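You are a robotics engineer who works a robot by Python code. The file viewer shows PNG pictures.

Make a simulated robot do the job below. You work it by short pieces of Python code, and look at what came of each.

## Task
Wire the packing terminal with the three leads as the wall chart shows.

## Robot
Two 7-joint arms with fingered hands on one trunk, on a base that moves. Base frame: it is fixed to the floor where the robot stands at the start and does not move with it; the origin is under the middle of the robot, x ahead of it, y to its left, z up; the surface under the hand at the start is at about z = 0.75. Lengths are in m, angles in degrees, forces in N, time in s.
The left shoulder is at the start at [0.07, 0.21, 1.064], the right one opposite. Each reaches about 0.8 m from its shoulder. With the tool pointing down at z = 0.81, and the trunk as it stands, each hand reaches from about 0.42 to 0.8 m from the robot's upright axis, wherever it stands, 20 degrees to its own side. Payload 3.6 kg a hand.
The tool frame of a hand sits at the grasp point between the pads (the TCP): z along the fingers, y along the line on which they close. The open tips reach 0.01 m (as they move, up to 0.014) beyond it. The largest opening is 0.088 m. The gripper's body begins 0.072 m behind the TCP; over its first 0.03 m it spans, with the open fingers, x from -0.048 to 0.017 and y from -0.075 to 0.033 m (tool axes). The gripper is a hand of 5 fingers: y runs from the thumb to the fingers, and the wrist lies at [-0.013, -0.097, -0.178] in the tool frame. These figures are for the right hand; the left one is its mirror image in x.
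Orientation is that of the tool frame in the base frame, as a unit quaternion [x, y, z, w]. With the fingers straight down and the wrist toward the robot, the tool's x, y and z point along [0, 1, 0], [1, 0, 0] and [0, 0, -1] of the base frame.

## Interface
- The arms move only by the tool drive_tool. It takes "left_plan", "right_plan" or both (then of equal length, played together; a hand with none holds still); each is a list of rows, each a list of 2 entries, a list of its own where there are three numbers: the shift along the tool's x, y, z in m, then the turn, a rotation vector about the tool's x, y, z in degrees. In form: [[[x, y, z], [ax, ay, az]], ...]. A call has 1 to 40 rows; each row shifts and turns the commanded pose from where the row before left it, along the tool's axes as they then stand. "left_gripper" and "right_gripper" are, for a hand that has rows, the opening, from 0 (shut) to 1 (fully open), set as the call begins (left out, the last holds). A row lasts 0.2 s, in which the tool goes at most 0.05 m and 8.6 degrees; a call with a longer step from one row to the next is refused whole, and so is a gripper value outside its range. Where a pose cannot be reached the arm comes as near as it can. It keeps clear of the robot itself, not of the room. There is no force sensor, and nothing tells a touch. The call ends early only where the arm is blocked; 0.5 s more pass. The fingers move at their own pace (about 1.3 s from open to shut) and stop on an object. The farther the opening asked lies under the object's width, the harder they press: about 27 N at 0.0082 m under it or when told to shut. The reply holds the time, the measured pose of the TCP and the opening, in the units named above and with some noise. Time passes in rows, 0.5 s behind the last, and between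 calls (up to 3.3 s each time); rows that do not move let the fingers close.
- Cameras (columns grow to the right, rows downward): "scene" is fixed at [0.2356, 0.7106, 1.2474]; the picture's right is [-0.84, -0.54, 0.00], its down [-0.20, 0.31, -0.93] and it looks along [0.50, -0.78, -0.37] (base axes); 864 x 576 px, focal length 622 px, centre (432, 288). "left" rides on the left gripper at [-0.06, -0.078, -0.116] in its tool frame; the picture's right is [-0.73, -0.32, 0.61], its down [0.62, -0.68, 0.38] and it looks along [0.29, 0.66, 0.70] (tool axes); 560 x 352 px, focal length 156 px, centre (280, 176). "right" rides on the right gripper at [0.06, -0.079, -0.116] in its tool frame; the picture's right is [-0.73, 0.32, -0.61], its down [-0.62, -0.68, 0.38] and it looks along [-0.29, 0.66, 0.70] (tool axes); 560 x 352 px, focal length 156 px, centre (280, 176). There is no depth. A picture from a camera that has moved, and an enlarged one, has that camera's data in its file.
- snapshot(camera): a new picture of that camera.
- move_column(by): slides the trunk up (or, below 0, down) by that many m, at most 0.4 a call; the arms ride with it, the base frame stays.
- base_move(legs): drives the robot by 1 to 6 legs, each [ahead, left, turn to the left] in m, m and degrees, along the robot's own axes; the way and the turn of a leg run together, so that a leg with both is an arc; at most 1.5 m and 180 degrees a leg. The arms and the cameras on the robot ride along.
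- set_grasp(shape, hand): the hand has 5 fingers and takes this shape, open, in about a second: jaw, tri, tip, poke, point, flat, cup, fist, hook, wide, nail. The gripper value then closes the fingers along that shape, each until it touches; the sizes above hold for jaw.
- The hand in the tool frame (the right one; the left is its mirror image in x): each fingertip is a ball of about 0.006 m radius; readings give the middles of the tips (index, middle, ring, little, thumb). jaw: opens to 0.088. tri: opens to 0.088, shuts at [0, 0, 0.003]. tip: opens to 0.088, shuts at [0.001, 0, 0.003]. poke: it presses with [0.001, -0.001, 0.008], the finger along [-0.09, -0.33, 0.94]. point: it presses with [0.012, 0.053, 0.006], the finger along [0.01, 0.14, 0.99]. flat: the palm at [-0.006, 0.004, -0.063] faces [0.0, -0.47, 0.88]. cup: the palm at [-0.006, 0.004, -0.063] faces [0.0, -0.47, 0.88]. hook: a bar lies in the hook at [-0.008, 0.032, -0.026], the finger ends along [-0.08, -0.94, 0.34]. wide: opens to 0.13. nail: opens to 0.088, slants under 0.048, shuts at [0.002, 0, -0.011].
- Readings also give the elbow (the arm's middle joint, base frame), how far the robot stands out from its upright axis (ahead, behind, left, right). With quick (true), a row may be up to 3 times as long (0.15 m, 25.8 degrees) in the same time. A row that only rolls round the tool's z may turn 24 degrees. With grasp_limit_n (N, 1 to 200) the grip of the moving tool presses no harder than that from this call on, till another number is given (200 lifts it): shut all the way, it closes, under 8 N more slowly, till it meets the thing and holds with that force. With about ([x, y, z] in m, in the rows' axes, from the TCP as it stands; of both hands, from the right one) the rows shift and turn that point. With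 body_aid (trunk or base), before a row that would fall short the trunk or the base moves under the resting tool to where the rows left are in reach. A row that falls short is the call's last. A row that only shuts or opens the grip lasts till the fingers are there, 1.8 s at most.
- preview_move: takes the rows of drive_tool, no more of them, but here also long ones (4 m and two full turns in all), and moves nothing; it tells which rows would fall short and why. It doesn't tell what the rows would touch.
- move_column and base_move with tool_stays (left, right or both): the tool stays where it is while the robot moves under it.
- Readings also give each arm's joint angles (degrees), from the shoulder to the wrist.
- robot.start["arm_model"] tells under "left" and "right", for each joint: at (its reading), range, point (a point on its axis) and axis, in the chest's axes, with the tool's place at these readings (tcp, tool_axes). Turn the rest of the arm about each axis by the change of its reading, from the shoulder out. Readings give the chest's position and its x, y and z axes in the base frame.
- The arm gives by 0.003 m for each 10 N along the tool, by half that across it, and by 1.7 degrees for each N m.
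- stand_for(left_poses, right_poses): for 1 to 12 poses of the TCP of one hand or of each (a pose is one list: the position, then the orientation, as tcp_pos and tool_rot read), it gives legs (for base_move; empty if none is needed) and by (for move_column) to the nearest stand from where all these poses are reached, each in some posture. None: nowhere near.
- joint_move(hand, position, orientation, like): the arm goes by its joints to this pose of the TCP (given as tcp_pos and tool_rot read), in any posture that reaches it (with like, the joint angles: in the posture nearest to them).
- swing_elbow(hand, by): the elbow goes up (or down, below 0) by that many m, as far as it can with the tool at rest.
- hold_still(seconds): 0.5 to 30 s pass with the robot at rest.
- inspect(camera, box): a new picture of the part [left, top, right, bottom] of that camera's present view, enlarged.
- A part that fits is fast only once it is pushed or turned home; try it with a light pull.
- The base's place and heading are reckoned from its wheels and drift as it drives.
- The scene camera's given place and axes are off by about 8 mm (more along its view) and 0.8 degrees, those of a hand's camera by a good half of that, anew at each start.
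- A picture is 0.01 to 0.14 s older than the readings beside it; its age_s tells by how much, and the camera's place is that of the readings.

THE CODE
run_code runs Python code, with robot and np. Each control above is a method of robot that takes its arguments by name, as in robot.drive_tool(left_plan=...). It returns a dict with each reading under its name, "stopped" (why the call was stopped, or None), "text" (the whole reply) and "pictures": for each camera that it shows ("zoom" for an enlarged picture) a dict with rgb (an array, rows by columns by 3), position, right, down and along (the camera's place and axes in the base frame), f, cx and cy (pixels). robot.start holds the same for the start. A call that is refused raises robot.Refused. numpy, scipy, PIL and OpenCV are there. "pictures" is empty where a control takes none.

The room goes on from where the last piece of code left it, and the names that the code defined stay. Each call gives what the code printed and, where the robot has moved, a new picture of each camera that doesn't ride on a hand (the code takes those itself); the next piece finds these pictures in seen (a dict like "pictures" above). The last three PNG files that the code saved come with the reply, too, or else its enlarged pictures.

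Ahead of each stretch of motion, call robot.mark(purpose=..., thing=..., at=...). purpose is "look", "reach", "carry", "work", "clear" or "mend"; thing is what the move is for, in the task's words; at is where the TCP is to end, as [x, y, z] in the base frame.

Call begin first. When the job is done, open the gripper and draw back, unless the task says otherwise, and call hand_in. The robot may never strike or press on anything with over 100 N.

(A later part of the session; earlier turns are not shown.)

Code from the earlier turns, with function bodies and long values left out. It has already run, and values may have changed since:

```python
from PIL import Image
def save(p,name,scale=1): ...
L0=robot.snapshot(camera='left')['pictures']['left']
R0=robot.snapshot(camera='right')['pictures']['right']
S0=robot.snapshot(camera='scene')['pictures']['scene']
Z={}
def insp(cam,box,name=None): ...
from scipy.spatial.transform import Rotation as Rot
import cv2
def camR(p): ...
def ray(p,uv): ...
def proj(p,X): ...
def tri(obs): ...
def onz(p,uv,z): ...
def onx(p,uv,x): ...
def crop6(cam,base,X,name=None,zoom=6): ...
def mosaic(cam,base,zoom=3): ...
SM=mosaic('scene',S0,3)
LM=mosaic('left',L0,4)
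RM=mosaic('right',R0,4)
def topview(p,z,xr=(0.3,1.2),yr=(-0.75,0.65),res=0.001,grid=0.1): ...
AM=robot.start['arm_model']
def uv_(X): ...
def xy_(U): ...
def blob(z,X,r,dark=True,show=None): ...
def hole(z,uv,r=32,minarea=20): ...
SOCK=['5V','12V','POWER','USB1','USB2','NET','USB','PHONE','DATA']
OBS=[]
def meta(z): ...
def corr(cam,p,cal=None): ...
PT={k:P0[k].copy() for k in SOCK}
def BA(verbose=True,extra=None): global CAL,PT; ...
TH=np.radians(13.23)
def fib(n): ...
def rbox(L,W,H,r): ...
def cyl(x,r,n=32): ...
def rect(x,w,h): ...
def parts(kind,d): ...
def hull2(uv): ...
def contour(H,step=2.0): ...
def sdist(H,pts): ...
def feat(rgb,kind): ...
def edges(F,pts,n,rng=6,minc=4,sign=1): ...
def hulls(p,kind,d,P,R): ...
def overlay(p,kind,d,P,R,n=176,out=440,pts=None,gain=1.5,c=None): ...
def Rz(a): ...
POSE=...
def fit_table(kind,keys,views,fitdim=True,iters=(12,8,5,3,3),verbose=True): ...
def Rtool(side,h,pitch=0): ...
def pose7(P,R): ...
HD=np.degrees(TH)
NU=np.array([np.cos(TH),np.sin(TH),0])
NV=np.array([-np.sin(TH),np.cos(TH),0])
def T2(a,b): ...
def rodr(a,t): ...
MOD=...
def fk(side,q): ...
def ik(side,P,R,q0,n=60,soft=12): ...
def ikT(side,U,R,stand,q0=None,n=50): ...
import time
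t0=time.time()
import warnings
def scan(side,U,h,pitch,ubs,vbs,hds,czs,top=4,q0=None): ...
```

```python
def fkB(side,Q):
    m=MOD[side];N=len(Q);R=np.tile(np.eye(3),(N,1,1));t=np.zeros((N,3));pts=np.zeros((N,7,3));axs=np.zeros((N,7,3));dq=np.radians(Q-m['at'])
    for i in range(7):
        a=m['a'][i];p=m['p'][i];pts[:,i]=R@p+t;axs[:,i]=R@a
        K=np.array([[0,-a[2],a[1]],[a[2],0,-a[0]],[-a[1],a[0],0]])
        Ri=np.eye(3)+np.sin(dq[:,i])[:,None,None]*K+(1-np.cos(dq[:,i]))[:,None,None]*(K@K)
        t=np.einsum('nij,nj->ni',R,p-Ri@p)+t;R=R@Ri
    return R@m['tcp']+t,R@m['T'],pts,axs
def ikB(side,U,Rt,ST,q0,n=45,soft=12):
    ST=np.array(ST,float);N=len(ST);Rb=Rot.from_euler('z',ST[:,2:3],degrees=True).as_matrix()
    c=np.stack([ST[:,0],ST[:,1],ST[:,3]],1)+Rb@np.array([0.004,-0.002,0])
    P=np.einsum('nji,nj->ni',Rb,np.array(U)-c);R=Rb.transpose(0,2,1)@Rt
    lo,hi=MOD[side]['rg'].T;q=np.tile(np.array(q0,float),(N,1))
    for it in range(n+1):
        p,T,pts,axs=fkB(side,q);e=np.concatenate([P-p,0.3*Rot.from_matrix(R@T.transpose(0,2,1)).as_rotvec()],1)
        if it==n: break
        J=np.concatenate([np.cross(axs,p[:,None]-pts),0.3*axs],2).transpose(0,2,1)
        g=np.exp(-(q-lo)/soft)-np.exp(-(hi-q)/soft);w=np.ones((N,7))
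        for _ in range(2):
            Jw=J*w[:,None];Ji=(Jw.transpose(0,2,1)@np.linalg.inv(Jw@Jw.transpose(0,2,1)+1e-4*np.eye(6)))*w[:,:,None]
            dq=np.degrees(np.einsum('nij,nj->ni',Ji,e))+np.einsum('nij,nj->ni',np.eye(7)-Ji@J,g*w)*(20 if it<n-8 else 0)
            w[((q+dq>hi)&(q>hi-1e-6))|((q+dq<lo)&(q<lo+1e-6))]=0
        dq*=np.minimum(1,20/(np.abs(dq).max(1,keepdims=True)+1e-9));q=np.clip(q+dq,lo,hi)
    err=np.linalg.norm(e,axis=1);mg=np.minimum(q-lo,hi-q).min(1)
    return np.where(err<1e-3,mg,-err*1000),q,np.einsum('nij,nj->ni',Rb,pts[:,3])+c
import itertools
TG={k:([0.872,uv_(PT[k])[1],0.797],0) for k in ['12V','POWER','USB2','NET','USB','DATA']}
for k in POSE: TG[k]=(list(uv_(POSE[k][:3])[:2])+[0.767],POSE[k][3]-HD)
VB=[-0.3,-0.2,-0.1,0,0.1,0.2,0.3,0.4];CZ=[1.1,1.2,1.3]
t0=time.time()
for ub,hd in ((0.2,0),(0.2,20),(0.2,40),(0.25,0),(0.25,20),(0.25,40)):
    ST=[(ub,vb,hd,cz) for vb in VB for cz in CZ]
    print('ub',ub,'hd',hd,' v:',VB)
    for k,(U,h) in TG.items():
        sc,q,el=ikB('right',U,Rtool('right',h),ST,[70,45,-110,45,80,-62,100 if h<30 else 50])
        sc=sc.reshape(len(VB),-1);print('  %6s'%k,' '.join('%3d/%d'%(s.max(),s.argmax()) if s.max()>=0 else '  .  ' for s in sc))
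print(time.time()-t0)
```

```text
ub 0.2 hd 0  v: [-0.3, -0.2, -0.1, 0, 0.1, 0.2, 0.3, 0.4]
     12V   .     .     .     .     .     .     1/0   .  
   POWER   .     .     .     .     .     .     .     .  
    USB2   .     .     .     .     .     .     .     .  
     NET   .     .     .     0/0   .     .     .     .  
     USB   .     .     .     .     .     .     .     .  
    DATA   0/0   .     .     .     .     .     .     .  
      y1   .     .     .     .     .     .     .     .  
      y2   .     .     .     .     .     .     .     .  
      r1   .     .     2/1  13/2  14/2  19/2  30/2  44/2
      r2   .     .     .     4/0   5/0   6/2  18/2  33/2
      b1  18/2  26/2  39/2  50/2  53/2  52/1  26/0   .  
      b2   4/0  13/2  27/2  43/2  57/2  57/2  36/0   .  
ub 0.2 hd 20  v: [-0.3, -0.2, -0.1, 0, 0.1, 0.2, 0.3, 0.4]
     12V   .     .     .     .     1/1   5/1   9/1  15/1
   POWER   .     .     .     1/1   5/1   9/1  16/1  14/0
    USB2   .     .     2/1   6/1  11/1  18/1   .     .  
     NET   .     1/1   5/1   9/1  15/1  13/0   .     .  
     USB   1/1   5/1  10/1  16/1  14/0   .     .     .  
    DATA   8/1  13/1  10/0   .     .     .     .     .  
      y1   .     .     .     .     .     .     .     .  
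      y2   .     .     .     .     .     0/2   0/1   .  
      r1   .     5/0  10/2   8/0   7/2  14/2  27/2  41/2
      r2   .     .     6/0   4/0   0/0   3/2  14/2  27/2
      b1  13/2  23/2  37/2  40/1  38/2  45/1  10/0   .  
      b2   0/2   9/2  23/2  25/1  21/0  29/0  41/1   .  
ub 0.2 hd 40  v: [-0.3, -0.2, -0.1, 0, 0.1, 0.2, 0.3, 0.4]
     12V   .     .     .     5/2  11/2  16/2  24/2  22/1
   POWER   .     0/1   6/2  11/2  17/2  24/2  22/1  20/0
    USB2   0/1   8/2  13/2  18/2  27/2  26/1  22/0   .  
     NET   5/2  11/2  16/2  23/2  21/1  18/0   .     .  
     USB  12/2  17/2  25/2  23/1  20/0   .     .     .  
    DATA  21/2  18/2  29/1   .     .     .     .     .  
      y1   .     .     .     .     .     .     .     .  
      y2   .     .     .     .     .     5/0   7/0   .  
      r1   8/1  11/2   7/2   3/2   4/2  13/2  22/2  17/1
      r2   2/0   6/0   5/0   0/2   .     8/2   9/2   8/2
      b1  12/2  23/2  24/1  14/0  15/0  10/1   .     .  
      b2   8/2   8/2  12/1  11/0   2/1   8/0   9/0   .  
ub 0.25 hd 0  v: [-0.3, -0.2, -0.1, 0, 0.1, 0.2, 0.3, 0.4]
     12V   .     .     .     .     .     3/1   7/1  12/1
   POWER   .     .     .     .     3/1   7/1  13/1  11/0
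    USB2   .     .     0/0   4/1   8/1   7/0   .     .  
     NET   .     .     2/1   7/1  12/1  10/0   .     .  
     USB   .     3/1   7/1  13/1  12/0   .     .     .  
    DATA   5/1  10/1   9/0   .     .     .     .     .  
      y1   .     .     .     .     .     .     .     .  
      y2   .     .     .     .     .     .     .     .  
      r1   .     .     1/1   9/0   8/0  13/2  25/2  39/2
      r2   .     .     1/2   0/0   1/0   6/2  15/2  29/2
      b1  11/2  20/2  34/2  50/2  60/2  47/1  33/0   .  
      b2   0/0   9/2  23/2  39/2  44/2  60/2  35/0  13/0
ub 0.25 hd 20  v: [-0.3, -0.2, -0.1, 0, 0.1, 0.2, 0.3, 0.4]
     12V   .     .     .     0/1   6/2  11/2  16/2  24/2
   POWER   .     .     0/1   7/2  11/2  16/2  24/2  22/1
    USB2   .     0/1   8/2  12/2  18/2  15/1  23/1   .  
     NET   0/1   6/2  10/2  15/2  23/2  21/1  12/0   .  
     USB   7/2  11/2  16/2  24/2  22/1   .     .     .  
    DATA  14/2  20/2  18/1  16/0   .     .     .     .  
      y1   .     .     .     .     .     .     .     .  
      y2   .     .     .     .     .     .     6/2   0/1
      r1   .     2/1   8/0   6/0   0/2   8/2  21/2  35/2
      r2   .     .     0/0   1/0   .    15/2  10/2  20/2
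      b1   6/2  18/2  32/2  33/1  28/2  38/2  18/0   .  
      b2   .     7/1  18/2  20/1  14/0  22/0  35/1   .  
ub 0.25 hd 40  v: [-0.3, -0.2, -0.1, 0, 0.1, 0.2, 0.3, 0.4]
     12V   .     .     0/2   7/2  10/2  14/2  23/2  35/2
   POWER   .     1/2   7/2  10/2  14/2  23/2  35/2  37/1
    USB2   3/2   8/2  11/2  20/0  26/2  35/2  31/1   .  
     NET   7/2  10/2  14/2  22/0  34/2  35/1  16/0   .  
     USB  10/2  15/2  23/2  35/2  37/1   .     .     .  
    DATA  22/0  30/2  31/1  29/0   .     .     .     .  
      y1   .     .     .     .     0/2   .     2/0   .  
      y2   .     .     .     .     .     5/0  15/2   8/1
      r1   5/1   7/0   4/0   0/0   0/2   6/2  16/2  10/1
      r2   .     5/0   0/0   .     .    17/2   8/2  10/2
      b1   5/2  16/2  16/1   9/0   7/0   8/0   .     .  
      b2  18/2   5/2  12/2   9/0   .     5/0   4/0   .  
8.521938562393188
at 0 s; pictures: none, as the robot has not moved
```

```python
def onu(p,uv,u):
    o,d=ray(p,uv);return o+d*(u-o@NU)/(d@NU)
Xc,e=tri([(corr('scene',S0),(168,203)),(corr('left',L0),(253,85))]);print(uv_(Xc),e)
def faceview(p,u,vr,zr,res=0.0005):
    vs=np.arange(vr[1],vr[0],-res);zs=np.arange(zr[1],zr[0],-res);Zg,Vg=np.meshgrid(zs,vs,indexing='ij')
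    X=u*NU+Vg[...,None]*NV+Zg[...,None]*np.array([0,0,1.]);uv=proj(p,X).astype(np.float32)-.5
    return cv2.remap(p['rgb'],uv[...,0],uv[...,1],cv2.INTER_LINEAR)
ims=[faceview(corr(c,m),uv_(Xc)[0],(-0.6,0.05),(0.88,1.3),0.001) for c,m in (('scene',SM),('left',LM),('right',RM))]
Image.fromarray(np.hstack(ims)).save('chart.png')
T=[]
for k in ['12V','POWER','USB2','NET','USB','DATA']:
    U=uv_(PT[k]);T.append(np.vstack([faceview(corr(c,Z[c[0]+'0_'+k]),U[0],(U[1]-.011,U[1]+.011),(U[2]-.011,U[2]+.011),0.0001)[:220,:220] for c in ('scene','right')]))
Image.fromarray(np.clip(np.hstack(T)*1.6,0,255).astype(np.uint8)).save('holes.png')
```

```text
[ 1.0963 -0.1127  1.0097] [0.0016 0.0016]
at 0 s; pictures: chart.png, holes.png
```

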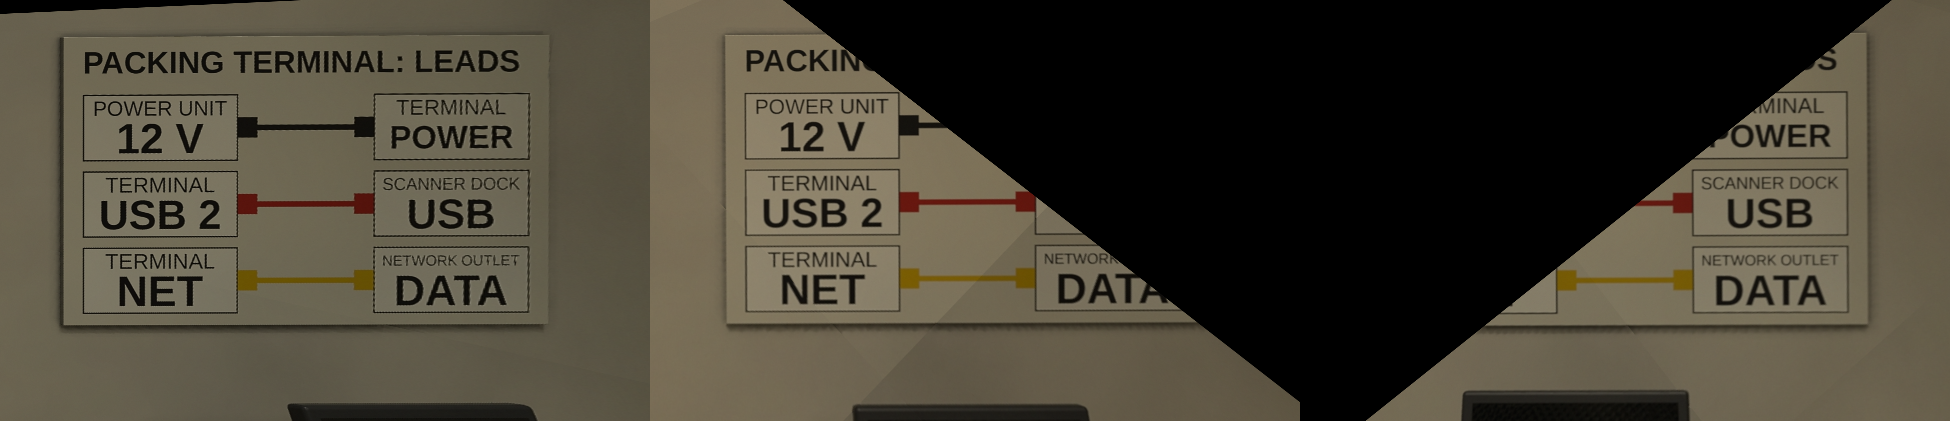

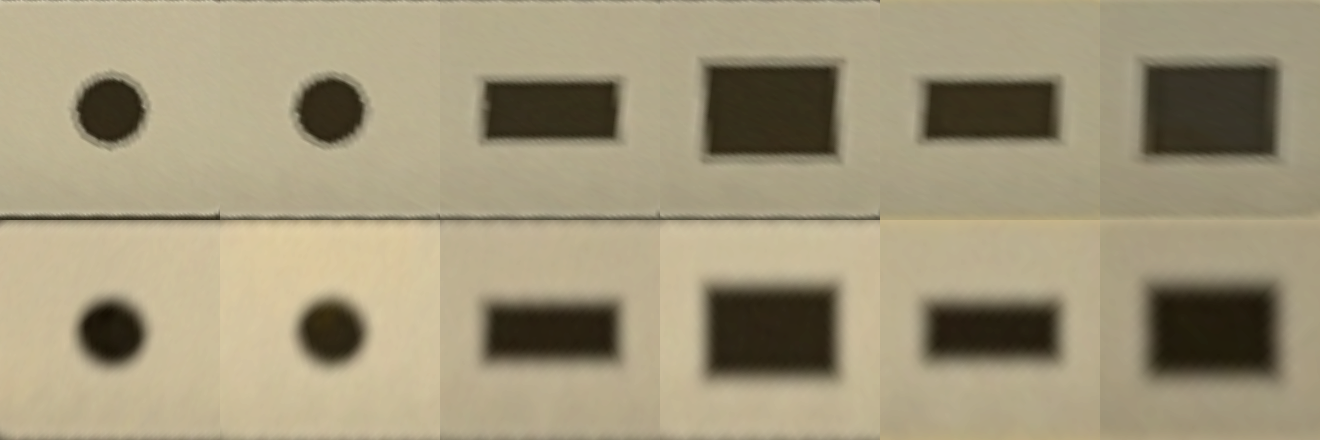

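```python
LM_={k:dict(half=0.0105,res=0.00015,amin=15e-6,amax=170e-6) for k in SOCK}
for k,(c,r) in dict(cV=(189,140),c2=(210,215),cN=(132,291),cU=(113,215),cD=(409,290),cS=(451,213),cB=(481,213),cR=(501,137)).items():
    PT[k]=xy_([1.0963,0.05-0.001*c,1.3-0.001*r]);LM_[k]=dict(half=0.026,res=0.0004,amin=150e-6,amax=700e-6)
def rect_blob(p,X,L,search=0.008,dbg=None):
    # dark blob on a plane that faces the robot; returns its pixel in p
    U=uv_(X);h=L['half']+search;res=L['res'];H,W=p['rgb'].shape[:2]
    im=faceview(p,U[0],(U[1]-h,U[1]+h),(U[2]-h,U[2]+h),res);g=im.astype(np.float32).mean(2)
    n0=g.shape[0]/2;yy,xx=np.mgrid[:g.shape[0],:g.shape[1]];core=np.hypot(xx-n0,yy-n0)*res<L['half']+search/2
    vals=g[core&(g>0)]
    if len(vals)<50: return None
    lo,hi=np.percentile(vals,1.5),np.percentile(vals,80);th=(lo+hi)/2
    n,lab,st,c=cv2.connectedComponentsWithStats((g<th).astype(np.uint8),connectivity=4);best=None
    for i in range(1,n):
        x,y,w,hh,a=st[i]
        if x==0 or y==0 or x+w==g.shape[1] or y+hh==g.shape[0] or not L['amin']<a*res*res<L['amax']: continue
        d=np.hypot(c[i][0]-n0,c[i][1]-n0)*res
        if d<search*1.3 and (best is None or d<best[0]): best=(d,i)
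    if best is None: return None
    m=(lab==best[1]).astype(np.uint8);k=np.ones((3,3),np.uint8);md=cv2.dilate(m,k,iterations=4)*((lab==0)|(m>0))
    ring=(cv2.dilate(m,k,iterations=7)>0)&(md==0)&(lab==0);hi=np.median(g[ring]);lo=np.percentile(g[m>0],35)
    w=np.clip(((hi-g)/(hi-lo)-0.25)/0.5,0,1)*md
    cx,cy=(w*xx).sum()/w.sum(),(w*yy).sum()/w.sum()
    uv=proj(p,xy_([U[0],U[1]+h-cx*res,U[2]+h-cy*res]))
    if dbg is not None: dbg.append((im,(cx,cy),w.sum()*res*res*1e6))
    return uv
def visible(p,X,m=4):
    q=(X-p['position'])@camR(p);uv=proj(p,X);H,W=p['rgb'].shape[:2]
    return q[2]>0.02 and m<uv[0]<W-m and m<uv[1]<H-m and (X-p['position'])@NU/np.linalg.norm(X-p['position'])>0.15
AREA={}
for cam,base in (('scene',S0),('left',L0),('right',R0)):
    for k in LM_:
        if not visible(corr(cam,base),PT[k]): continue
        z=crop6(cam,corr(cam,base),PT[k]);dbg=[];uv=rect_blob(corr(cam,z),PT[k],LM_[k],dbg=dbg)
        if uv is None: print(cam,k,None);continue
        if cam=='scene': AREA[k]=dbg[0][2]
        print(cam,k,np.round(uv-proj(corr(cam,z),PT[k]),1),round(dbg[0][2]),end=' | ')
        if abs(dbg[0][2]/AREA[k]-1)<0.2:
            OBS=[o for o in OBS if not(o[0]==cam and o[3]==k)]+[(cam,0,meta(z),k,uv)]
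print();s=BA()
```

```text
scene 5V [0. 0.] 34 | scene 12V [0. 0.] 34 | scene POWER [ 0.  -0.1] 35 | scene USB1 [ 0.1 -0.1] 77 | scene USB2 [ 0.1 -0.1] 78 | scene NET [ 0.1 -0.1] 118 | scene USB [ 0.1 -0.1] 78 | scene PHONE [0. 0.] 119 | scene DATA [-0.   0.1] 121 | scene cV [ -1.6 -12.9] 315 | scene c2 [-1.2 -0.3] 306 | scene cN [-0.5 -0.5] 466 | scene cU [1.1 2.1] 368 | scene cD [-1.5  0.8] 445 | scene cS [-0.2  2.4] 372 | scene cB [-3.3  2.2] 471 | scene cR [-1.1 -4.7] 264 | left 5V [-0.3 -0.1] 30 | left 12V [-0.2 -0.1] 31 | left POWER [-0.1  0.1] 31 | left USB1 [-0.2  0.1] 70 | left USB2 [-0.2  0. ] 70 | left NET [-0.2  0.2] 112 | left USB [-0.3  0.3] 71 | left PHONE [-0.1  0.4] 114 | left DATA [-0.1  0.3] 114 | left cV None
left c2 None
left cN None
left cU None
left cD None
right 5V [0.2 0.6] 33 | right 12V [0.2 0.5] 32 | right POWER [0.1 0.4] 32 | right USB1 [0.1 0.4] 71 | right USB2 [0.1 0.4] 70 | right NET [0.1 0.3] 111 | right USB [0.1 0.2] 68 | right PHONE [0.1 0.2] 108 | right DATA [0.2 0.2] 106 | right cD None
right cS None
right cB None
right cR [ -3.3 -12.7] 223 | 
scene [-3.3706  1.3037  0.7924] [-0.2915  0.0283  0.206 ]
left [ 1.0968  0.4958 -3.0087] [-0.0339  0.1475 -0.1574]
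right [ 0.2922 -0.8481  0.1983] [ 0.1026 -0.1049  0.1351]
rms 0.04741717932899782 []
12V [0.8695 0.171  0.7962] [ 0.8856 -0.0326  0.7962]
5V [0.8578 0.2209 0.7962] [0.8856 0.0187 0.7962]
DATA [ 0.9984 -0.377   0.7962] [ 0.8856 -0.5954  0.7962]
NET [ 0.9362 -0.1126  0.7963] [ 0.8856 -0.3239  0.7963]
PHONE [ 0.986  -0.3243  0.7963] [ 0.8856 -0.5413  0.7963]
POWER [0.8931 0.0709 0.7963] [ 0.8856 -0.1354  0.7963]
USB [ 0.9624 -0.2241  0.7963] [ 0.8856 -0.4384  0.7963]
USB1 [0.9074 0.0101 0.7963] [ 0.8856 -0.1978  0.7963]
USB2 [ 0.9219 -0.0517  0.7963] [ 0.8856 -0.2613  0.7963]
c2 [1.0892 0.1059 1.0877] [ 1.0846 -0.1462  1.0877]
cB [ 1.1692 -0.1702  1.0858] [ 1.0992 -0.4333  1.0858]
cD [ 1.1512 -0.0995  1.0093] [ 1.0978 -0.3603  1.0093]
cN [1.0919 0.1674 1.0074] [ 1.1012 -0.0869  1.0074]
cR [ 1.1647 -0.1822  1.1649] [ 1.0921 -0.4439  1.1649]
cS [ 1.1582 -0.1385  1.0863] [ 1.0958 -0.3999  1.0863]
cU [1.0778 0.1918 1.0851] [ 1.0931 -0.06    1.0851]
cV [1.0853 0.125  1.1643] [ 1.0851 -0.1267  1.1643]
at 0 s; pictures: 159_zoom.png, 160_zoom.png, 161_zoom.png
```

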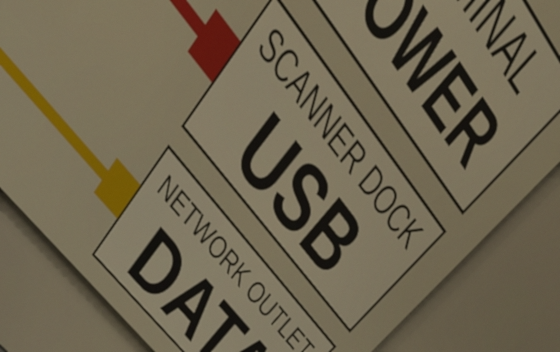

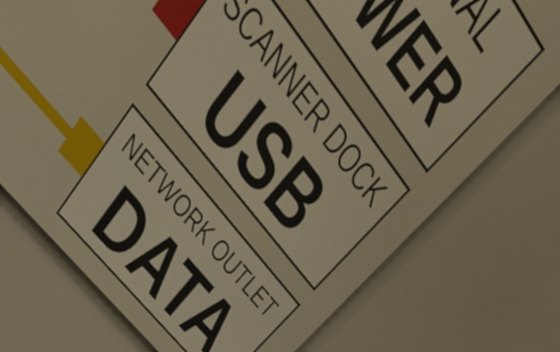

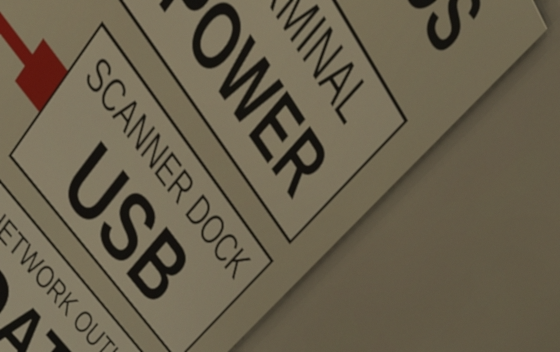

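```python
CH=dict(cV=(189,140),c2=(210,215),cN=(132,291),cU=(113,215),cD=(409,290),cS=(451,213),cB=(481,213),cR=(501,137))
OBS=[o for o in OBS if o[3] not in CH]
for k,(c,r) in CH.items():
    a=(corr('scene',S0),proj(corr('scene',S0),xy_([1.0963,0.05-0.001*c,1.3-0.001*r])))
    cam,base,dc=('left',L0,12) if c<300 else ('right',R0,18)
    b=(corr(cam,base),proj(corr(cam,base),xy_([1.0963,0.05-0.001*(c+dc),1.3-0.001*r])))
    PT[k],e=tri([a,b]);print(k,uv_(PT[k]),e)
for cam,base in (('scene',S0),('left',L0),('right',R0)):
    for k in CH:
        if not visible(corr(cam,base),PT[k]): continue
        z=crop6(cam,corr(cam,base),PT[k]);dbg=[];uv=rect_blob(corr(cam,z),PT[k],LM_[k],dbg=dbg)
        if uv is None: print(cam,k,None);continue
        if cam=='scene': AREA[k]=dbg[0][2]
        print(cam,k,np.round(uv-proj(corr(cam,z),PT[k]),1),round(dbg[0][2]),end=' | ')
        if abs(dbg[0][2]/AREA[k]-1)<0.2: OBS.append((cam,0,meta(z),k,uv,1.0))
print();s=BA()
Image.new('RGB',(8,8)).save('x.png')
```

```text
cV [ 1.1102 -0.1544  1.1584] [0.0002 0.0002]
c2 [ 1.1103 -0.1759  1.0818] [0.0001 0.0001]
cN [ 1.11   -0.0961  1.0043] [0. 0.]
cU [ 1.11   -0.0767  1.0819] [0.0001 0.0001]
cD [ 1.1106 -0.3792  1.006 ] [0.0008 0.0008]
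cS [ 1.1105 -0.422   1.0845] [0.0007 0.0007]
cB [ 1.1105 -0.4526  1.0845] [0.0007 0.0007]
cR [ 1.1104 -0.4729  1.162 ] [0.0007 0.0007]
scene cV [ -1.6 -11.7] 326 | scene c2 [-1.2  0.3] 317 | scene cN [-0.5  0.2] 478 | scene cU [1.4 2.9] 381 | scene cD [-1.   3.2] 464 | scene cS [-0.  5.] 388 | scene cB [-3.2  4.7] 491 | scene cR [-1.2 -2.1] 272 | left cV [ -9.4 -10.2] 315 | left c2 [-3.6 -2.9] 300 | left cN [-1.9 -2.9] 453 | left cU [-1.5 -2.9] 365 | left cD [-1.9 -0.8] 445 | right cD [ 1.5 -0.4] 441 | right cS [ 1.6 -0.5] 367 | right cB [ 0.1 -3.3] 468 | right cR [ 5.6 -7. ] 260 | 
scene [-1.1571 -0.5128 -3.9964] [-0.4324 -0.0305  0.3451]
left [ 1.2254  0.2147 -2.6922] [-0.0651  0.1132 -0.0218]
right [-0.161  -1.0898  1.6276] [ 0.0933 -0.2043  0.2022]
rms 0.10340469665637637 []
12V [0.8698 0.1714 0.7957] [ 0.8859 -0.0322  0.7957]
5V [0.8582 0.2214 0.7957] [0.8861 0.0191 0.7957]
DATA [ 0.9964 -0.3754  0.7957] [ 0.884  -0.5934  0.7957]
NET [ 0.9353 -0.112   0.7958] [ 0.8848 -0.3231  0.7958]
PHONE [ 0.9842 -0.323   0.7958] [ 0.8842 -0.5397  0.7958]
POWER [0.8929 0.0712 0.7958] [ 0.8855 -0.135   0.7958]
USB [ 0.961  -0.2233  0.7958] [ 0.8844 -0.4373  0.7958]
USB1 [0.907  0.0104 0.7958] [ 0.8853 -0.1974  0.7958]
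USB2 [ 0.9213 -0.0513  0.7958] [ 0.8851 -0.2608  0.7958]
c2 [1.1218 0.0827 1.0831] [ 1.1109 -0.1762  1.0831]
cB [ 1.1838 -0.185   1.0838] [ 1.1101 -0.451   1.0838]
cD [ 1.1685 -0.1152  1.0054] [ 1.1111 -0.3796  1.0054]
cN [1.1047 0.1598 1.005 ] [ 1.112  -0.0973  1.005 ]
cR [ 1.1878 -0.2059  1.1636] [ 1.1092 -0.4723  1.1636]
cS [ 1.1774 -0.1571  1.0836] [ 1.1102 -0.4224  1.0836]
cU [1.0998 0.1784 1.0825] [ 1.1114 -0.0781  1.0825]
cV [1.1162 0.1033 1.163 ] [ 1.1102 -0.1549  1.163 ]
at 0 s; pictures: x.png
```

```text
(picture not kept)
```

```python
ST=list(itertools.product((0.22,0.24,0.26),(0.18,0.22,0.26,0.30,0.34),(25,30,35,40,45,50),(1.15,1.2,1.25,1.3,1.35)))
res_=[]
for z in (0.767,0.85):
    sc,q,el=ikB('right',[0.7138,-0.1327,z],Rtool('right',-78.4),ST,[60,45,-115,40,110,-68,140]);res_.append((sc,q,el))
m=np.minimum(res_[0][0],res_[1][0])
for ub in (0.22,0.24,0.26):
    idx=[i for i in np.argsort(-m) if ST[i][0]==ub][:6]
    for i in idx: print(ST[i],round(res_[0][0][i],1),round(res_[1][0][i],1),np.round(res_[0][1][i]),np.round(res_[0][2][i],2))
print(robot.preview_move(right_plan=[[[0,0,0],[0,0,90]]])['text'])
```

```text
(0.22, 0.3, 50, 1.2) 15.3 15.3 [  15.   90. -106.   55.  149.  -63.  150.] [0.66 0.02 1.17]
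(0.22, 0.3, 50, 1.25) 14.0 16.7 [ -9.  78. -77.  40. 144. -67. 150.] [0.65 0.02 1.16]
(0.22, 0.3, 50, 1.15) 16.0 13.7 [  21.  100. -106.   65.  141.  -65.  154.] [0.65 0.01 1.17]
(0.22, 0.3, 45, 1.2) 13.5 13.9 [  29.   90. -106.   58.  134.  -67.  158.] [ 0.64 -0.01  1.17]
(0.22, 0.26, 50, 1.3) 13.7 12.7 [  1.  69. -82.  34. 139. -67. 154.] [0.64 0.01 1.16]
(0.22, 0.34, 50, 1.2) 12.1 11.9 [-22.  83. -71.  41. 151. -69. 142.] [0.65 0.05 1.14]
(0.24, 0.3, 50, 1.15) 18.0 17.1 [  19.  102. -106.   71.  142.  -61.  154.] [0.67 0.01 1.18]
(0.24, 0.3, 50, 1.25) 16.8 18.4 [-10.  81. -81.  49. 147. -61. 150.] [0.67 0.02 1.18]
(0.24, 0.3, 50, 1.2) 15.6 18.7 [  18.   92. -110.   62.  148.  -59.  151.] [0.68 0.02 1.18]
(0.24, 0.34, 45, 1.2) 16.3 14.1 [  18.   88. -105.   53.  143.  -65.  149.] [0.66 0.03 1.16]
(0.24, 0.34, 50, 1.15) 15.2 13.4 [  28.   98. -121.   60.  149.  -63.  145.] [0.67 0.04 1.16]
(0.24, 0.34, 45, 1.15) 14.4 13.4 [  21.   98. -102.   63.  136.  -67.  153.] [0.65 0.01 1.16]
(0.26, 0.34, 45, 1.25) 18.5 19.1 [ -2.  80. -87.  46. 144. -62. 148.] [0.67 0.03 1.17]
(0.26, 0.34, 45, 1.2) 20.6 17.9 [  19.   91. -108.   59.  143.  -60.  150.] [0.68 0.02 1.18]
(0.26, 0.3, 50, 1.15) 17.9 20.2 [  18.  104. -107.   76.  142.  -57.  154.] [0.69 0.01 1.19]
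(0.26, 0.34, 50, 1.15) 16.7 16.7 [  29.  101. -122.   66.  147.  -60.  146.] [0.68 0.04 1.17]
(0.26, 0.34, 45, 1.15) 18.4 16.7 [  19.  101. -103.   68.  137.  -63.  153.] [0.67 0.01 1.18]
(0.26, 0.3, 50, 1.2) 16.1 18.6 [  19.   94. -112.   67.  148.  -55.  152.] [0.7  0.01 1.19]
right hand would fall short: row 1 (row 1: joint 3, 6 at its end (1 is at the shoulder); short by 0.002 m and 25.0 degrees; the last pose is in reach with the trunk moved by 0.2 m; with body_aid the robot looks for a place from which the rows are in reach)
right fingertips at the last pose, as now bent (base frame): [[0.49, -0.282, 1.058], [0.476, -0.283, 1.057], [0.462, -0.283, 1.06], [0.449, -0.281, 1.076], [0.485, -0.183, 1.059]]
at 0 s; pictures: scene
```

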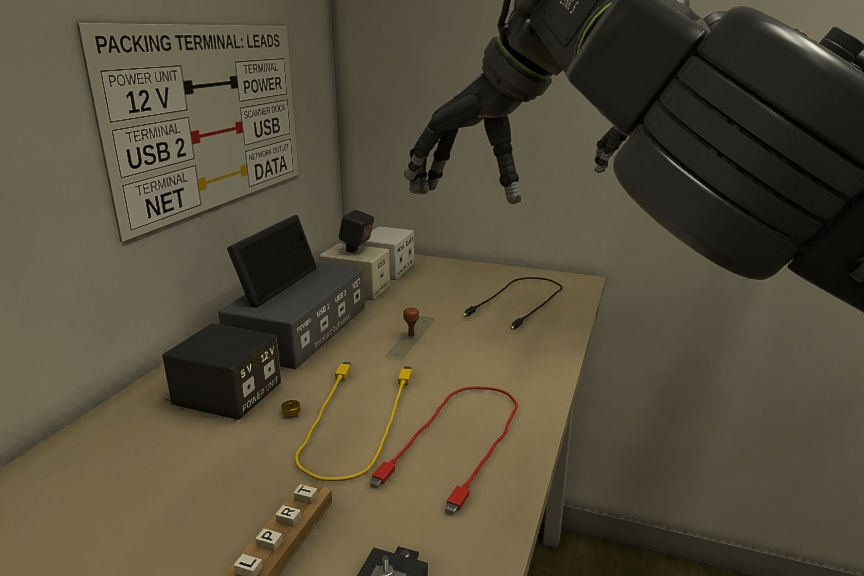

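```python
def topviewT(p,z,ur,vr,res=0.002,grid=0.1,gain=1.4):
    us=np.arange(ur[1],ur[0],-res);vs=np.arange(vr[1],vr[0],-res);Ug,Vg=np.meshgrid(us,vs,indexing='ij')
    X=Ug[...,None]*NU+Vg[...,None]*NV+np.array([0,0,z]);uv=proj(p,X).astype(np.float32)-.5
    uv[((X-p['position'])@camR(p))[...,2]<0.01]=-10
    im=np.ascontiguousarray(np.clip(cv2.remap(p['rgb'],uv[...,0],uv[...,1],cv2.INTER_LINEAR)*gain,0,255).astype(np.uint8))
    if grid:
        for x in np.arange(np.ceil(ur[0]/grid)*grid,ur[1],grid):
            r=int((ur[1]-x)/res);cv2.line(im,(0,r),(im.shape[1],r),(0,160,200),1);cv2.putText(im,'%.2f'%x,(2,r-2),0,0.4,(255,255,255),1)
        for y in np.arange(np.ceil(vr[0]/grid)*grid,vr[1],grid):
            c=int((vr[1]-y)/res);cv2.line(im,(c,0),(c,im.shape[0]),(0,160,200),1);cv2.putText(im,'%.2f'%y,(c+2,12),0,0.4,(255,255,255),1)
    return im
Image.fromarray(topviewT(corr('left',LM),0.756,(0.2,1.3),(-0.3,1.6),0.0015)).save('a.png')
Image.fromarray(np.vstack([topviewT(corr(c,m),0.1,(-0.1,0.7),(-0.8,0.8),0.0016,gain=2.5) for c,m in (('left',LM),('right',RM))])).save('b.png')
```

```text
at 0 s; pictures: a.png, b.png
```

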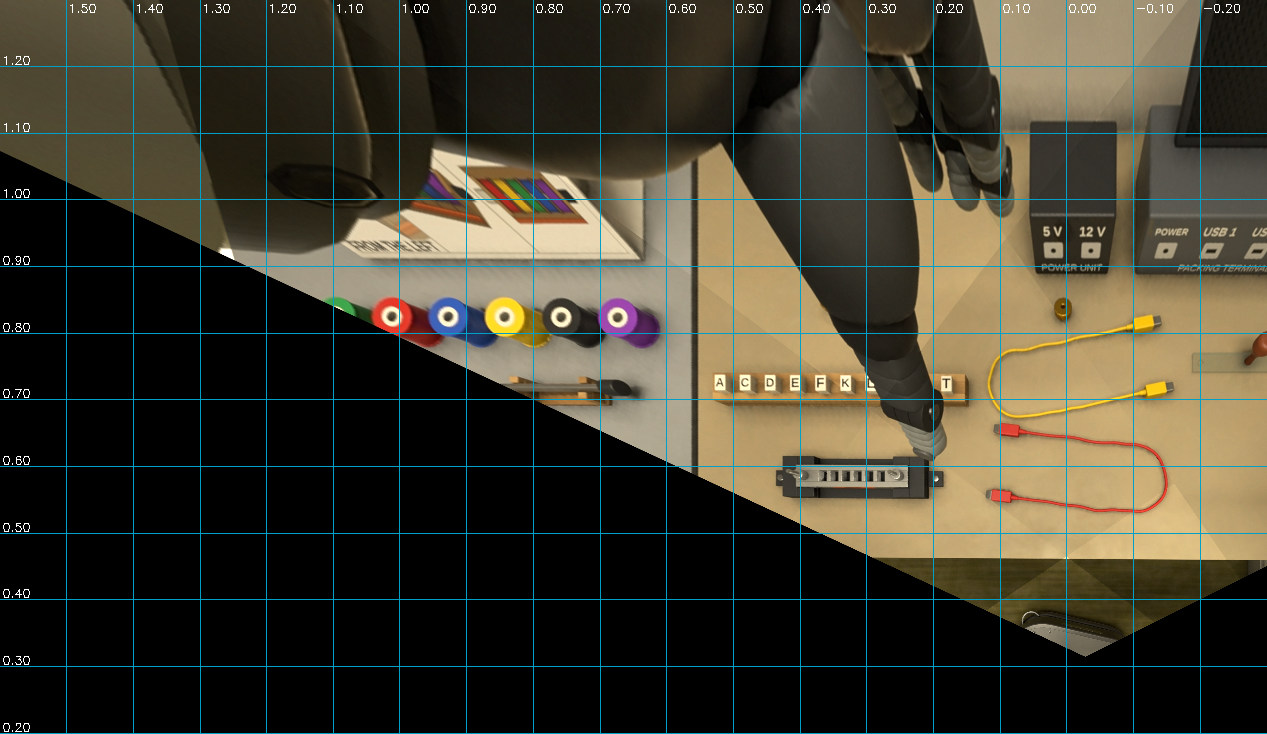

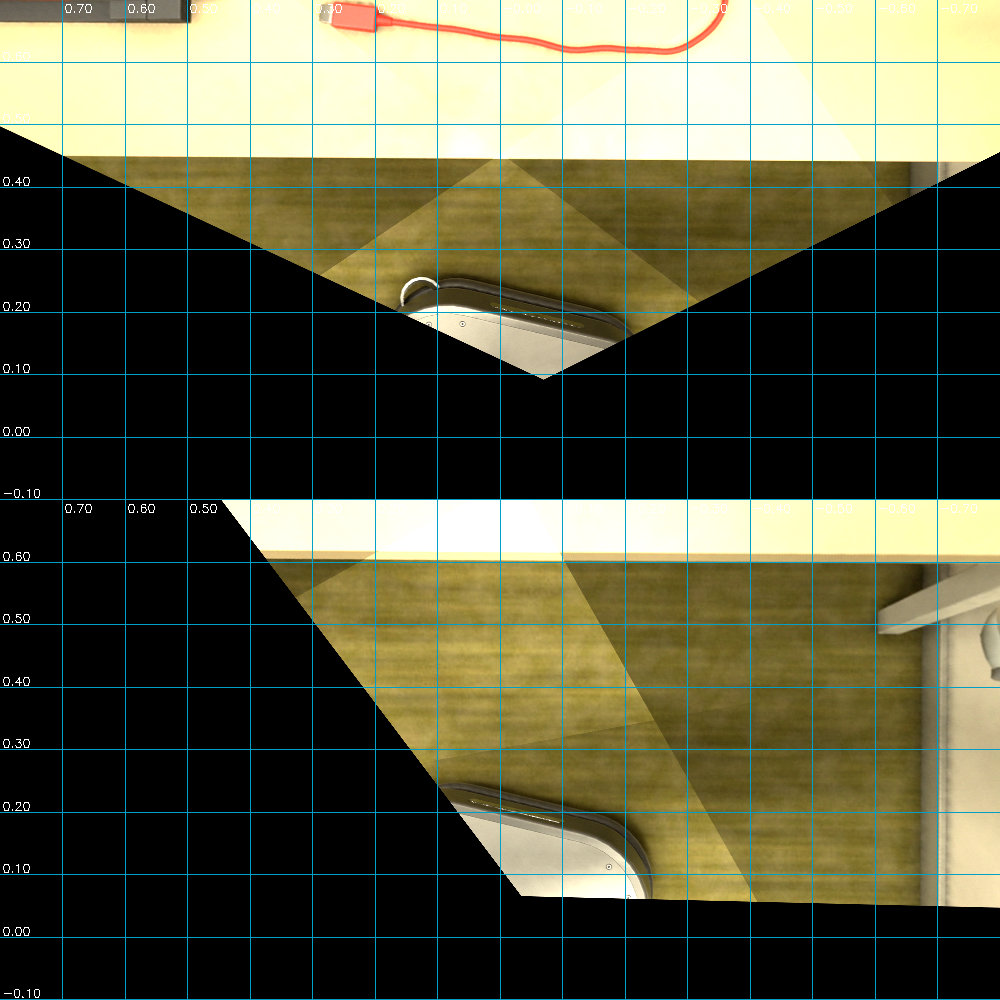

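```python
for i in range(3):
    r=robot.snapshot(camera='right');p=r['pictures']['right']
    print({k:v for k,v in r.items() if k not in('pictures',)},p['position'],p['along'])
def B2(U): return xy_([U[0],U[1],0])[:2]
def twist_leg(cur,goal):
    th=np.radians(goal[2]-cur[2]);d=Rz(-cur[2])[:2,:2]@(np.array(goal[:2])-cur[:2])
    k=1 if abs(th)<1e-6 else (th/2)/np.sin(th/2)
    v=Rz(-np.degrees(th)/2)[:2,:2]@d*k;return [float(v[0]),float(v[1]),float(np.degrees(th))]
standB=(0.24,0.295,45,1.25)
print(twist_leg([-0.0009,0.0013,0],list(B2(standB))+[45+HD]))
P1=np.array([0.24,0.295,0])+Rz(45)@[0.486,-0.234,1.059];print(P1)
q=MOD['right']['at']
for s in np.linspace(0,1,11):
    U=P1*(1-s)+np.array([0.7138,-0.1327,0.80])*s;h=135*(1-s)-78.4*s
    q,err,mg,pts=ikT('right',U,Rtool('right',h),standB,q,n=25);print(round(s,1),U,round(h),np.round(q),round(err,4),round(mg),pts[3])
Image.new('RGB',(8,8)).save('x.png')
```

```text
{'stopped': None, 'text': 'taken', 'taken': ''} [ 0.4075 -0.1725  1.176 ] [ 0.6563 -0.2904 -0.6963]
{'stopped': None, 'text': 'taken', 'taken': ''} [ 0.4075 -0.1725  1.176 ] [ 0.6563 -0.2904 -0.6963]
{'stopped': None, 'text': 'taken', 'taken': ''} [ 0.4075 -0.1725  1.176 ] [ 0.6563 -0.2904 -0.6963]
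[0.3255639036314844, 0.2260760848009608, 58.230000000000004]
[0.7491 0.4732 1.059 ]
0.0 [0.7491 0.4732 1.059 ] 135 [ 110.   65. -116.  127.   57.  -63.   72.] 0.0 17 [0.7339 0.1118 1.2917]
0.1 [0.7456 0.4126 1.0331] 114 [ 113.   70. -125.  136.   48.  -76.   95.] 0.0 5 [0.7263 0.0868 1.2863]
0.2 [0.7421 0.352  1.0072] 92 [ 127.   68. -147.  140.   47.  -81.  119.] 0.0057 0 [0.7204 0.0803 1.3069]
0.3 [0.7385 0.2914 0.9813] 71 [ 119.   76. -147.  134.   46.  -81.  130.] 0.0514 0 [0.7128 0.0535 1.2733]
0.4 [0.735  0.2308 0.9554] 50 [ 117.   84. -147.  129.   51.  -81.  135.] 0.0839 0 [0.6925 0.0185 1.2502]
0.5 [0.7315 0.1702 0.9295] 28 [ 107.   85. -147.  123.   52.  -81.  154.] 0.0844 0 [0.6887 0.0135 1.2397]
0.6 [0.7279 0.1097 0.9036] 7 [ -6. 103. -41. 127.  63. -81. 172.] 0.0095 0 [0.674  0.0001 1.2968]
0.7 [0.7244 0.0491 0.8777] -14 [ 48. 101. -95. 116.  69. -81. 172.] 0.0138 0 [ 0.6397 -0.0387  1.269 ]
0.8 [ 0.7209 -0.0115  0.8518] -36 [  82.  105. -128.  102.   76.  -81.  172.] 0.0131 0 [ 0.6118 -0.0604  1.2408]
0.9 [ 0.7173 -0.0721  0.8259] -57 [ 101.  108. -146.   85.   85.  -81.  172.] 0.007 0 [ 0.596  -0.0675  1.2116]
1.0 [ 0.7138 -0.1327  0.8   ] -78 [  38.   89. -119.   61.  135.  -62.  160.] 0.0 12 [ 0.6622 -0.0158  1.2181]
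at 0 s; pictures: x.png
```

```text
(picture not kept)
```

```python
LOG=[]
def show(r,keys=('t','stopped','right_tcp_pos','right_tool_rot','right_width','right_joint angles','right_elbow','robot x, y, heading','chest position','stands out')):
    global st
    st=r;LOG.append({k:v for k,v in r.items() if k!='pictures'})
    for k in keys:
        if k in r: print(k,r[k],end='; ')
    print()
    return r
robot.mark(purpose='reach',thing='yellow lead, nearer plug',at=[0.725,0.034,0.767])
r=show(robot.move_column(by=0.19,tool_stays='right'));print(r['text'])
leg=twist_leg(r['robot x, y, heading'],list(B2(standB))+[45+HD]);print(leg)
r=show(robot.base_move(legs=[leg]));print(r['text'],r['pictures'].keys())
print(B2(standB))
R1=robot.snapshot(camera='right')['pictures']['right'];L1=robot.snapshot(camera='left')['pictures']['left']
save(R1,'R1.png',2);save(L1,'L1.png',2)
```

```text
t 3.4; stopped None; right_tcp_pos [0.4862, -0.2337, 1.0587]; right_tool_rot [0.707, 0.707, -0.002, -0.001]; right_width 0.0875; right_joint angles [107.9, 65.6, -113.5, 127.1, 56.3, -64.1, 71.2]; right_elbow [0.2207, -0.4814, 1.2865]; robot x, y, heading [-0.0009, 0.0013, 0.0]; chest position [0.0035, -0.0011, 1.2517]; stands out [0.606, 0.267, 0.473, 0.549]; 
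t: 3.4
left_tcp_pos: [0.5419, 0.1721, 1.2937]
left_tool_rot: [0.707, 0.707, -0.001, -0.001]
left_width: 0.0878
left_shape: jaw
left_fingertips: [[-0.0046, 0.0494, 0.0019], [0.0094, 0.0498, 0.0043], [0.0227, 0.0501, -0.0002], [0.0361, 0.0474, -0.016], [0.0002, -0.0504, 0.0009]]
left_joint angles: [127.7, 44.1, -99.4, 98.9, 89.1, -81.2, 54.8]
left_elbow: [0.263, 0.4028, 1.3955]
right_tcp_pos: [0.4862, -0.2337, 1.0587]
right_tool_rot: [0.707, 0.707, -0.002, -0.001]
right_width: 0.0875
right_shape: jaw
right_fingertips: [[0.0045, 0.049, 0.0021], [-0.0089, 0.0502, 0.0036], [-0.0235, 0.0502, 0.0003], [-0.0359, 0.048, -0.0158], [-0.0001, -0.0501, 0.0006]]
right_joint angles: [107.9, 65.6, -113.5, 127.1, 56.3, -64.1, 71.2]
right_elbow: [0.2207, -0.4814, 1.2865]
trunk travel left (down, up): [-0.79, 0.15]
robot x, y, heading: [-0.0009, 0.0013, 0.0]
stands out: [0.606, 0.267, 0.473, 0.549]
chest position: [0.0035, -0.0011, 1.2517]
chest axes: [[1.0, 0.0, -0.0025], [0.0, 1.0, 0.0003], [0.0025, -0.0003, 1.0]]
[0.3255639036314844, 0.2260760848009608, 58.230000000000004]
t 6.8; stopped None; right_tcp_pos [0.6297, 0.6261, 1.0582]; right_tool_rot [0.274, 0.962, -0.001, 0.0]; right_width 0.0875; right_joint angles [108.0, 65.7, -113.4, 127.1, 56.4, -64.1, 71.0]; right_elbow [0.6963, 0.2692, 1.2864]; robot x, y, heading [0.176, 0.3347, 58.3]; chest position [0.178, 0.3394, 1.2513]; stands out [0.607, 0.267, 0.473, 0.549]; 
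t: 6.8
left_tcp_pos: [0.3152, 0.8875, 1.2936]
left_tool_rot: [0.273, 0.962, -0.001, -0.001]
left_width: 0.0878
left_shape: jaw
left_fingertips: [[-0.0046, 0.0494, 0.0019], [0.0094, 0.0498, 0.0043], [0.0227, 0.0501, -0.0002], [0.0361, 0.0474, -0.016], [0.0002, -0.0504, 0.0009]]
left_joint angles: [127.7, 44.1, -99.4, 98.8, 89.1, -81.2, 54.8]
left_elbow: [-0.0271, 0.7722, 1.3954]
right_tcp_pos: [0.6297, 0.6261, 1.0582]
right_tool_rot: [0.274, 0.962, -0.001, 0.0]
right_width: 0.0875
right_shape: jaw
right_fingertips: [[0.0045, 0.049, 0.0021], [-0.0089, 0.0502, 0.0036], [-0.0235, 0.0502, 0.0003], [-0.0359, 0.048, -0.0158], [-0.0001, -0.0501, 0.0006]]
right_joint angles: [108.0, 65.7, -113.4, 127.1, 56.4, -64.1, 71.0]
right_elbow: [0.6963, 0.2692, 1.2864]
trunk travel left (down, up): [-0.788, 0.152]
robot x, y, heading: [0.176, 0.3347, 58.3]
stands out: [0.607, 0.267, 0.473, 0.549]
chest position: [0.178, 0.3394, 1.2513]
chest axes: [[0.5272, 0.8497, -0.0033], [-0.8497, 0.5272, -0.0001], [0.0016, 0.0028, 1.0]] dict_keys([])
[0.1661 0.3421]
at 7 s; pictures: scene, R1.png, L1.png
```

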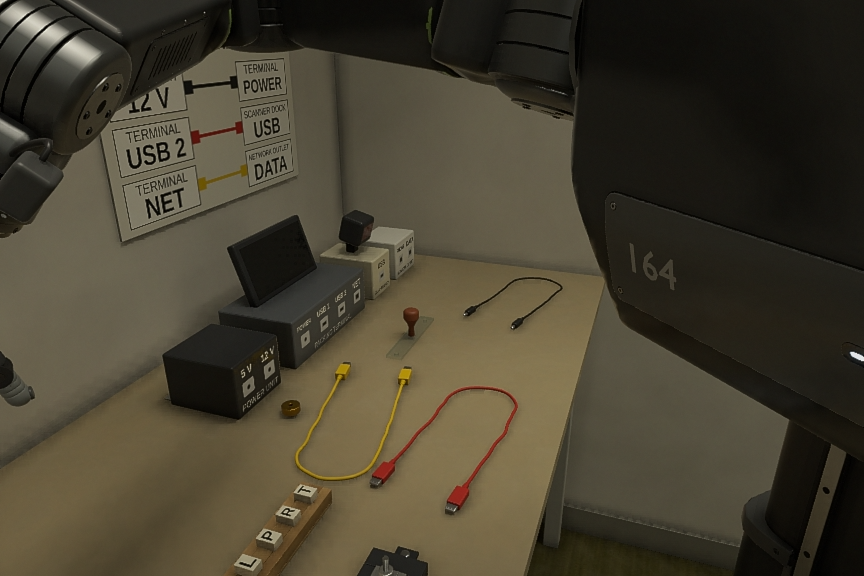

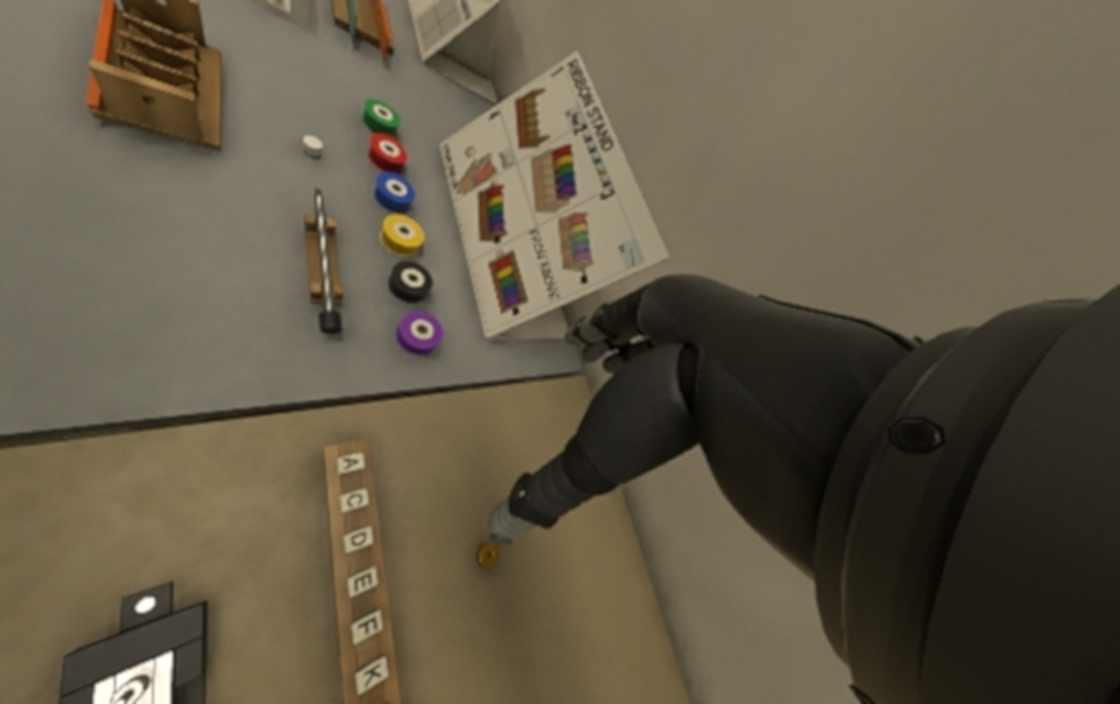

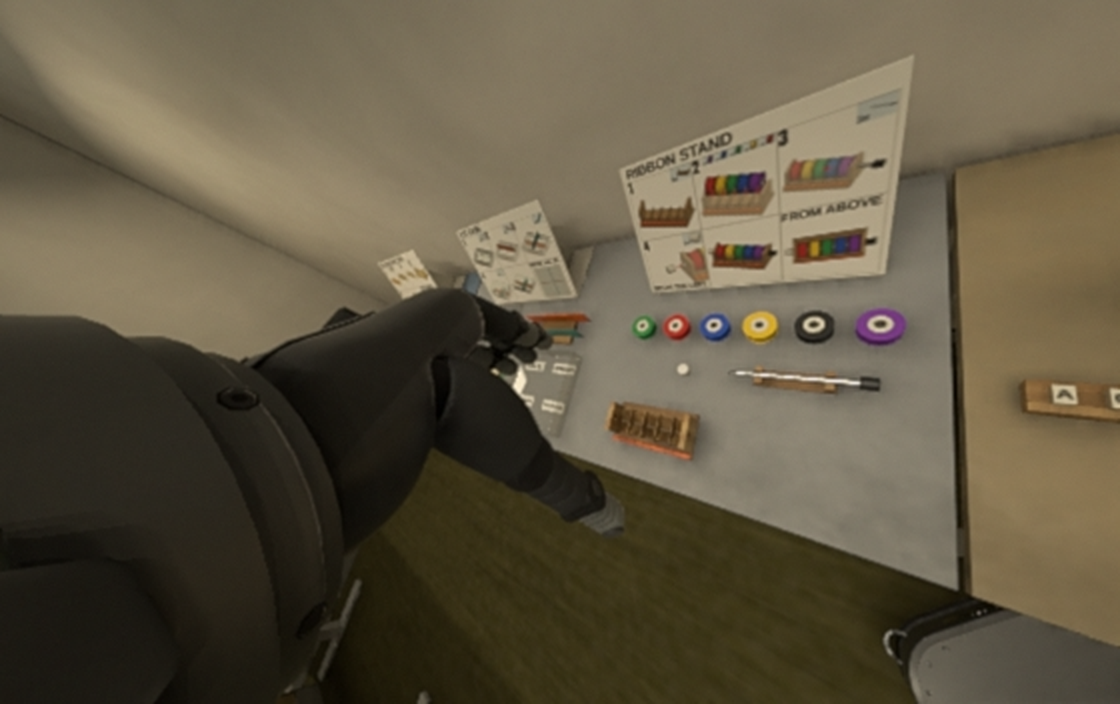

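```python
from scipy.spatial.transform import Slerp
def meas(r=None,side='right'):
    r=st if r is None else r
    return np.array(r[side+'_tcp_pos']),Rot.from_quat(r[side+'_tool_rot']).as_matrix()
CMD={'right':meas()}
def rows_of(poses,start):
    P,R=start;rows=[]
    for P2,R2 in poses:
        rows.append([[float(v) for v in R.T@(P2-P)],[float(v) for v in np.degrees(Rot.from_matrix(R.T@R2).as_rotvec())]]);P,R=P2,R2
    return rows
def retime(dense,vmax=0.045,wmax=8.0,ease=True,nmin=1):
    Ps=np.array([p for p,_ in dense]);Rs=Rot.from_matrix([r for _,r in dense])
    c=np.maximum(np.linalg.norm(np.diff(Ps,axis=0),axis=1)/vmax,np.degrees((Rs[:-1].inv()*Rs[1:]).magnitude())/wmax)+1e-9
    s=np.concatenate([[0],np.cumsum(c)]);T=s[-1]
    n=max(nmin,int(np.ceil(T+(1.5 if ease and T>1.5 else 0)-1e-6)))
    w=np.ones(n)
    if ease and n>=4: w[0]=0.5;w[-1]=0.35;w[-2]=0.75
    t=np.minimum(np.cumsum(w)/w.sum()*T,T);sl=Slerp(s,Rs)
    return [(np.array([np.interp(x,s,Ps[:,i]) for i in range(3)]),sl(x).as_matrix()) for x in t]
def through(way,start,k=30,smooth=True):
    pts=[start]+list(way);out=[pts[0]]
    for (P1,R1_),(P2,R2_) in zip(pts[:-1],pts[1:]):
        sl=Slerp([0,1],Rot.from_matrix([R1_,R2_]))
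        out+=[(P1*(1-s)+P2*s,sl(s).as_matrix()) for s in np.linspace(0,1,k+1)[1:]]
    if smooth and len(way)>1:
        Ps=np.array([p for p,_ in out]);m=k//4
        pad=np.vstack([2*Ps[0]-Ps[m:0:-1],Ps,2*Ps[-1]-Ps[-2:-m-2:-1]]);ker=np.ones(2*m+1)/(2*m+1)
        Ps=np.stack([np.convolve(pad[:,i],ker,'valid') for i in range(3)],1);out=[(p,r) for p,(_,r) in zip(Ps,out)]
    return out
def preview(poses,side='right'):
    t=robot.preview_move(**{side+'_plan':rows_of(poses,CMD[side])})['text'];print(len(poses),'rows:',t);return t
def go(poses,grip=None,side='right',quiet=False,**kw):
    a={side+'_plan':rows_of(poses,CMD[side])}
    if grip is not None: a[side+'_gripper']=float(grip)
    r=robot.drive_tool(**a,**kw);CMD[side]=poses[-1]
    show(r,keys=('t','stopped',side+'_width',side+'_joint angles',side+'_elbow') if not quiet else ('stopped',))
    P,R=meas(r,side);print('  tcp',P,'uvz',uv_(P),'err mm (uvz)',np.round(uv_(P-poses[-1][0])*1000,1),'deg',np.round(np.degrees(Rot.from_matrix(R@poses[-1][1].T).as_rotvec()),2))
    if r['stopped'] or 'short' in r['text']: print(r['text'])
    return r
def chest(r=None):
    r=st if r is None else r
    return np.array(r['chest position']),np.array(r['chest axes']).T
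def ikW(P,R,q0=None,side='right',n=40):
    c,A=chest();q,err,mg,pts=ik(side,A.T@(P-c),A.T@R,st[side+'_joint angles'] if q0 is None else q0,n);return q,err,mg,pts@A.T+c
def fkW(q,side='right'):
    c,A=chest();P,R,_,_=fk(side,np.array(q,float));return A@P+c,A@R
print('stand',uv_(list(st['robot x, y, heading'][:2])+[0]))
Pg=np.array([0.7240,0.0358,0.84]);Rg=Rtool('right',-65.2)
qg,err,mg,pts=ikW(Pg,Rg,[38,89,-119,61,135,-62,160]);print(qg,err,mg)
q0=np.array(st['right_joint angles'])
dense=[fkW(q0*(1-s)+qg*s) for s in np.linspace(0,1,41)]
for P,R in dense[::5]: print(uv_(P),'x heading',round(np.degrees(np.arctan2(R[1,0],R[0,0]))-HD),'z',uv_(R[:,2]))
dense[0]=CMD['right'];path=retime(dense);preview(path)
Image.new('RGB',(8,8)).save('x.png')
```

```text
stand [0.2479 0.2855 0.    ]
[ 15.9339  97.8267 -92.9591  72.9696 130.641  -62.1922 164.2081] 2.336924281732948e-16 7.791895739695292
[0.7554 0.4646 1.0598] x heading 135 z [ 0.0002  0.0002 -1.    ]
[0.7588 0.4218 0.9889] x heading 111 z [-0.3286  0.0244 -0.9441]
[0.756  0.3686 0.926 ] x heading 84 z [-0.5435  0.1409 -0.8275]
[0.7496 0.3048 0.8729] x heading 59 z [-0.6142  0.3049 -0.7278]
[0.7411 0.2302 0.8315] x heading 32 z [-0.5551  0.4498 -0.6996]
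[0.7316 0.1456 0.8046] x heading 3 z [-0.4129  0.511  -0.7539]
[0.7222 0.0538 0.7956] x heading -29 z [-0.245   0.4498 -0.8589]
[ 0.715  -0.0405  0.8071] x heading -57 z [-0.0988  0.267  -0.9586]
[ 0.713  -0.1308  0.84  ] x heading -78 z [ 0.  0. -1.]
31 rows: every row is in reach
right fingertips at the last pose, as now bent (base frame): [[0.681, 0.01, 0.839], [0.674, 0.022, 0.838], [0.668, 0.035, 0.841], [0.665, 0.048, 0.857], [0.769, 0.056, 0.84]]
at 7 s; pictures: scene, x.png
```

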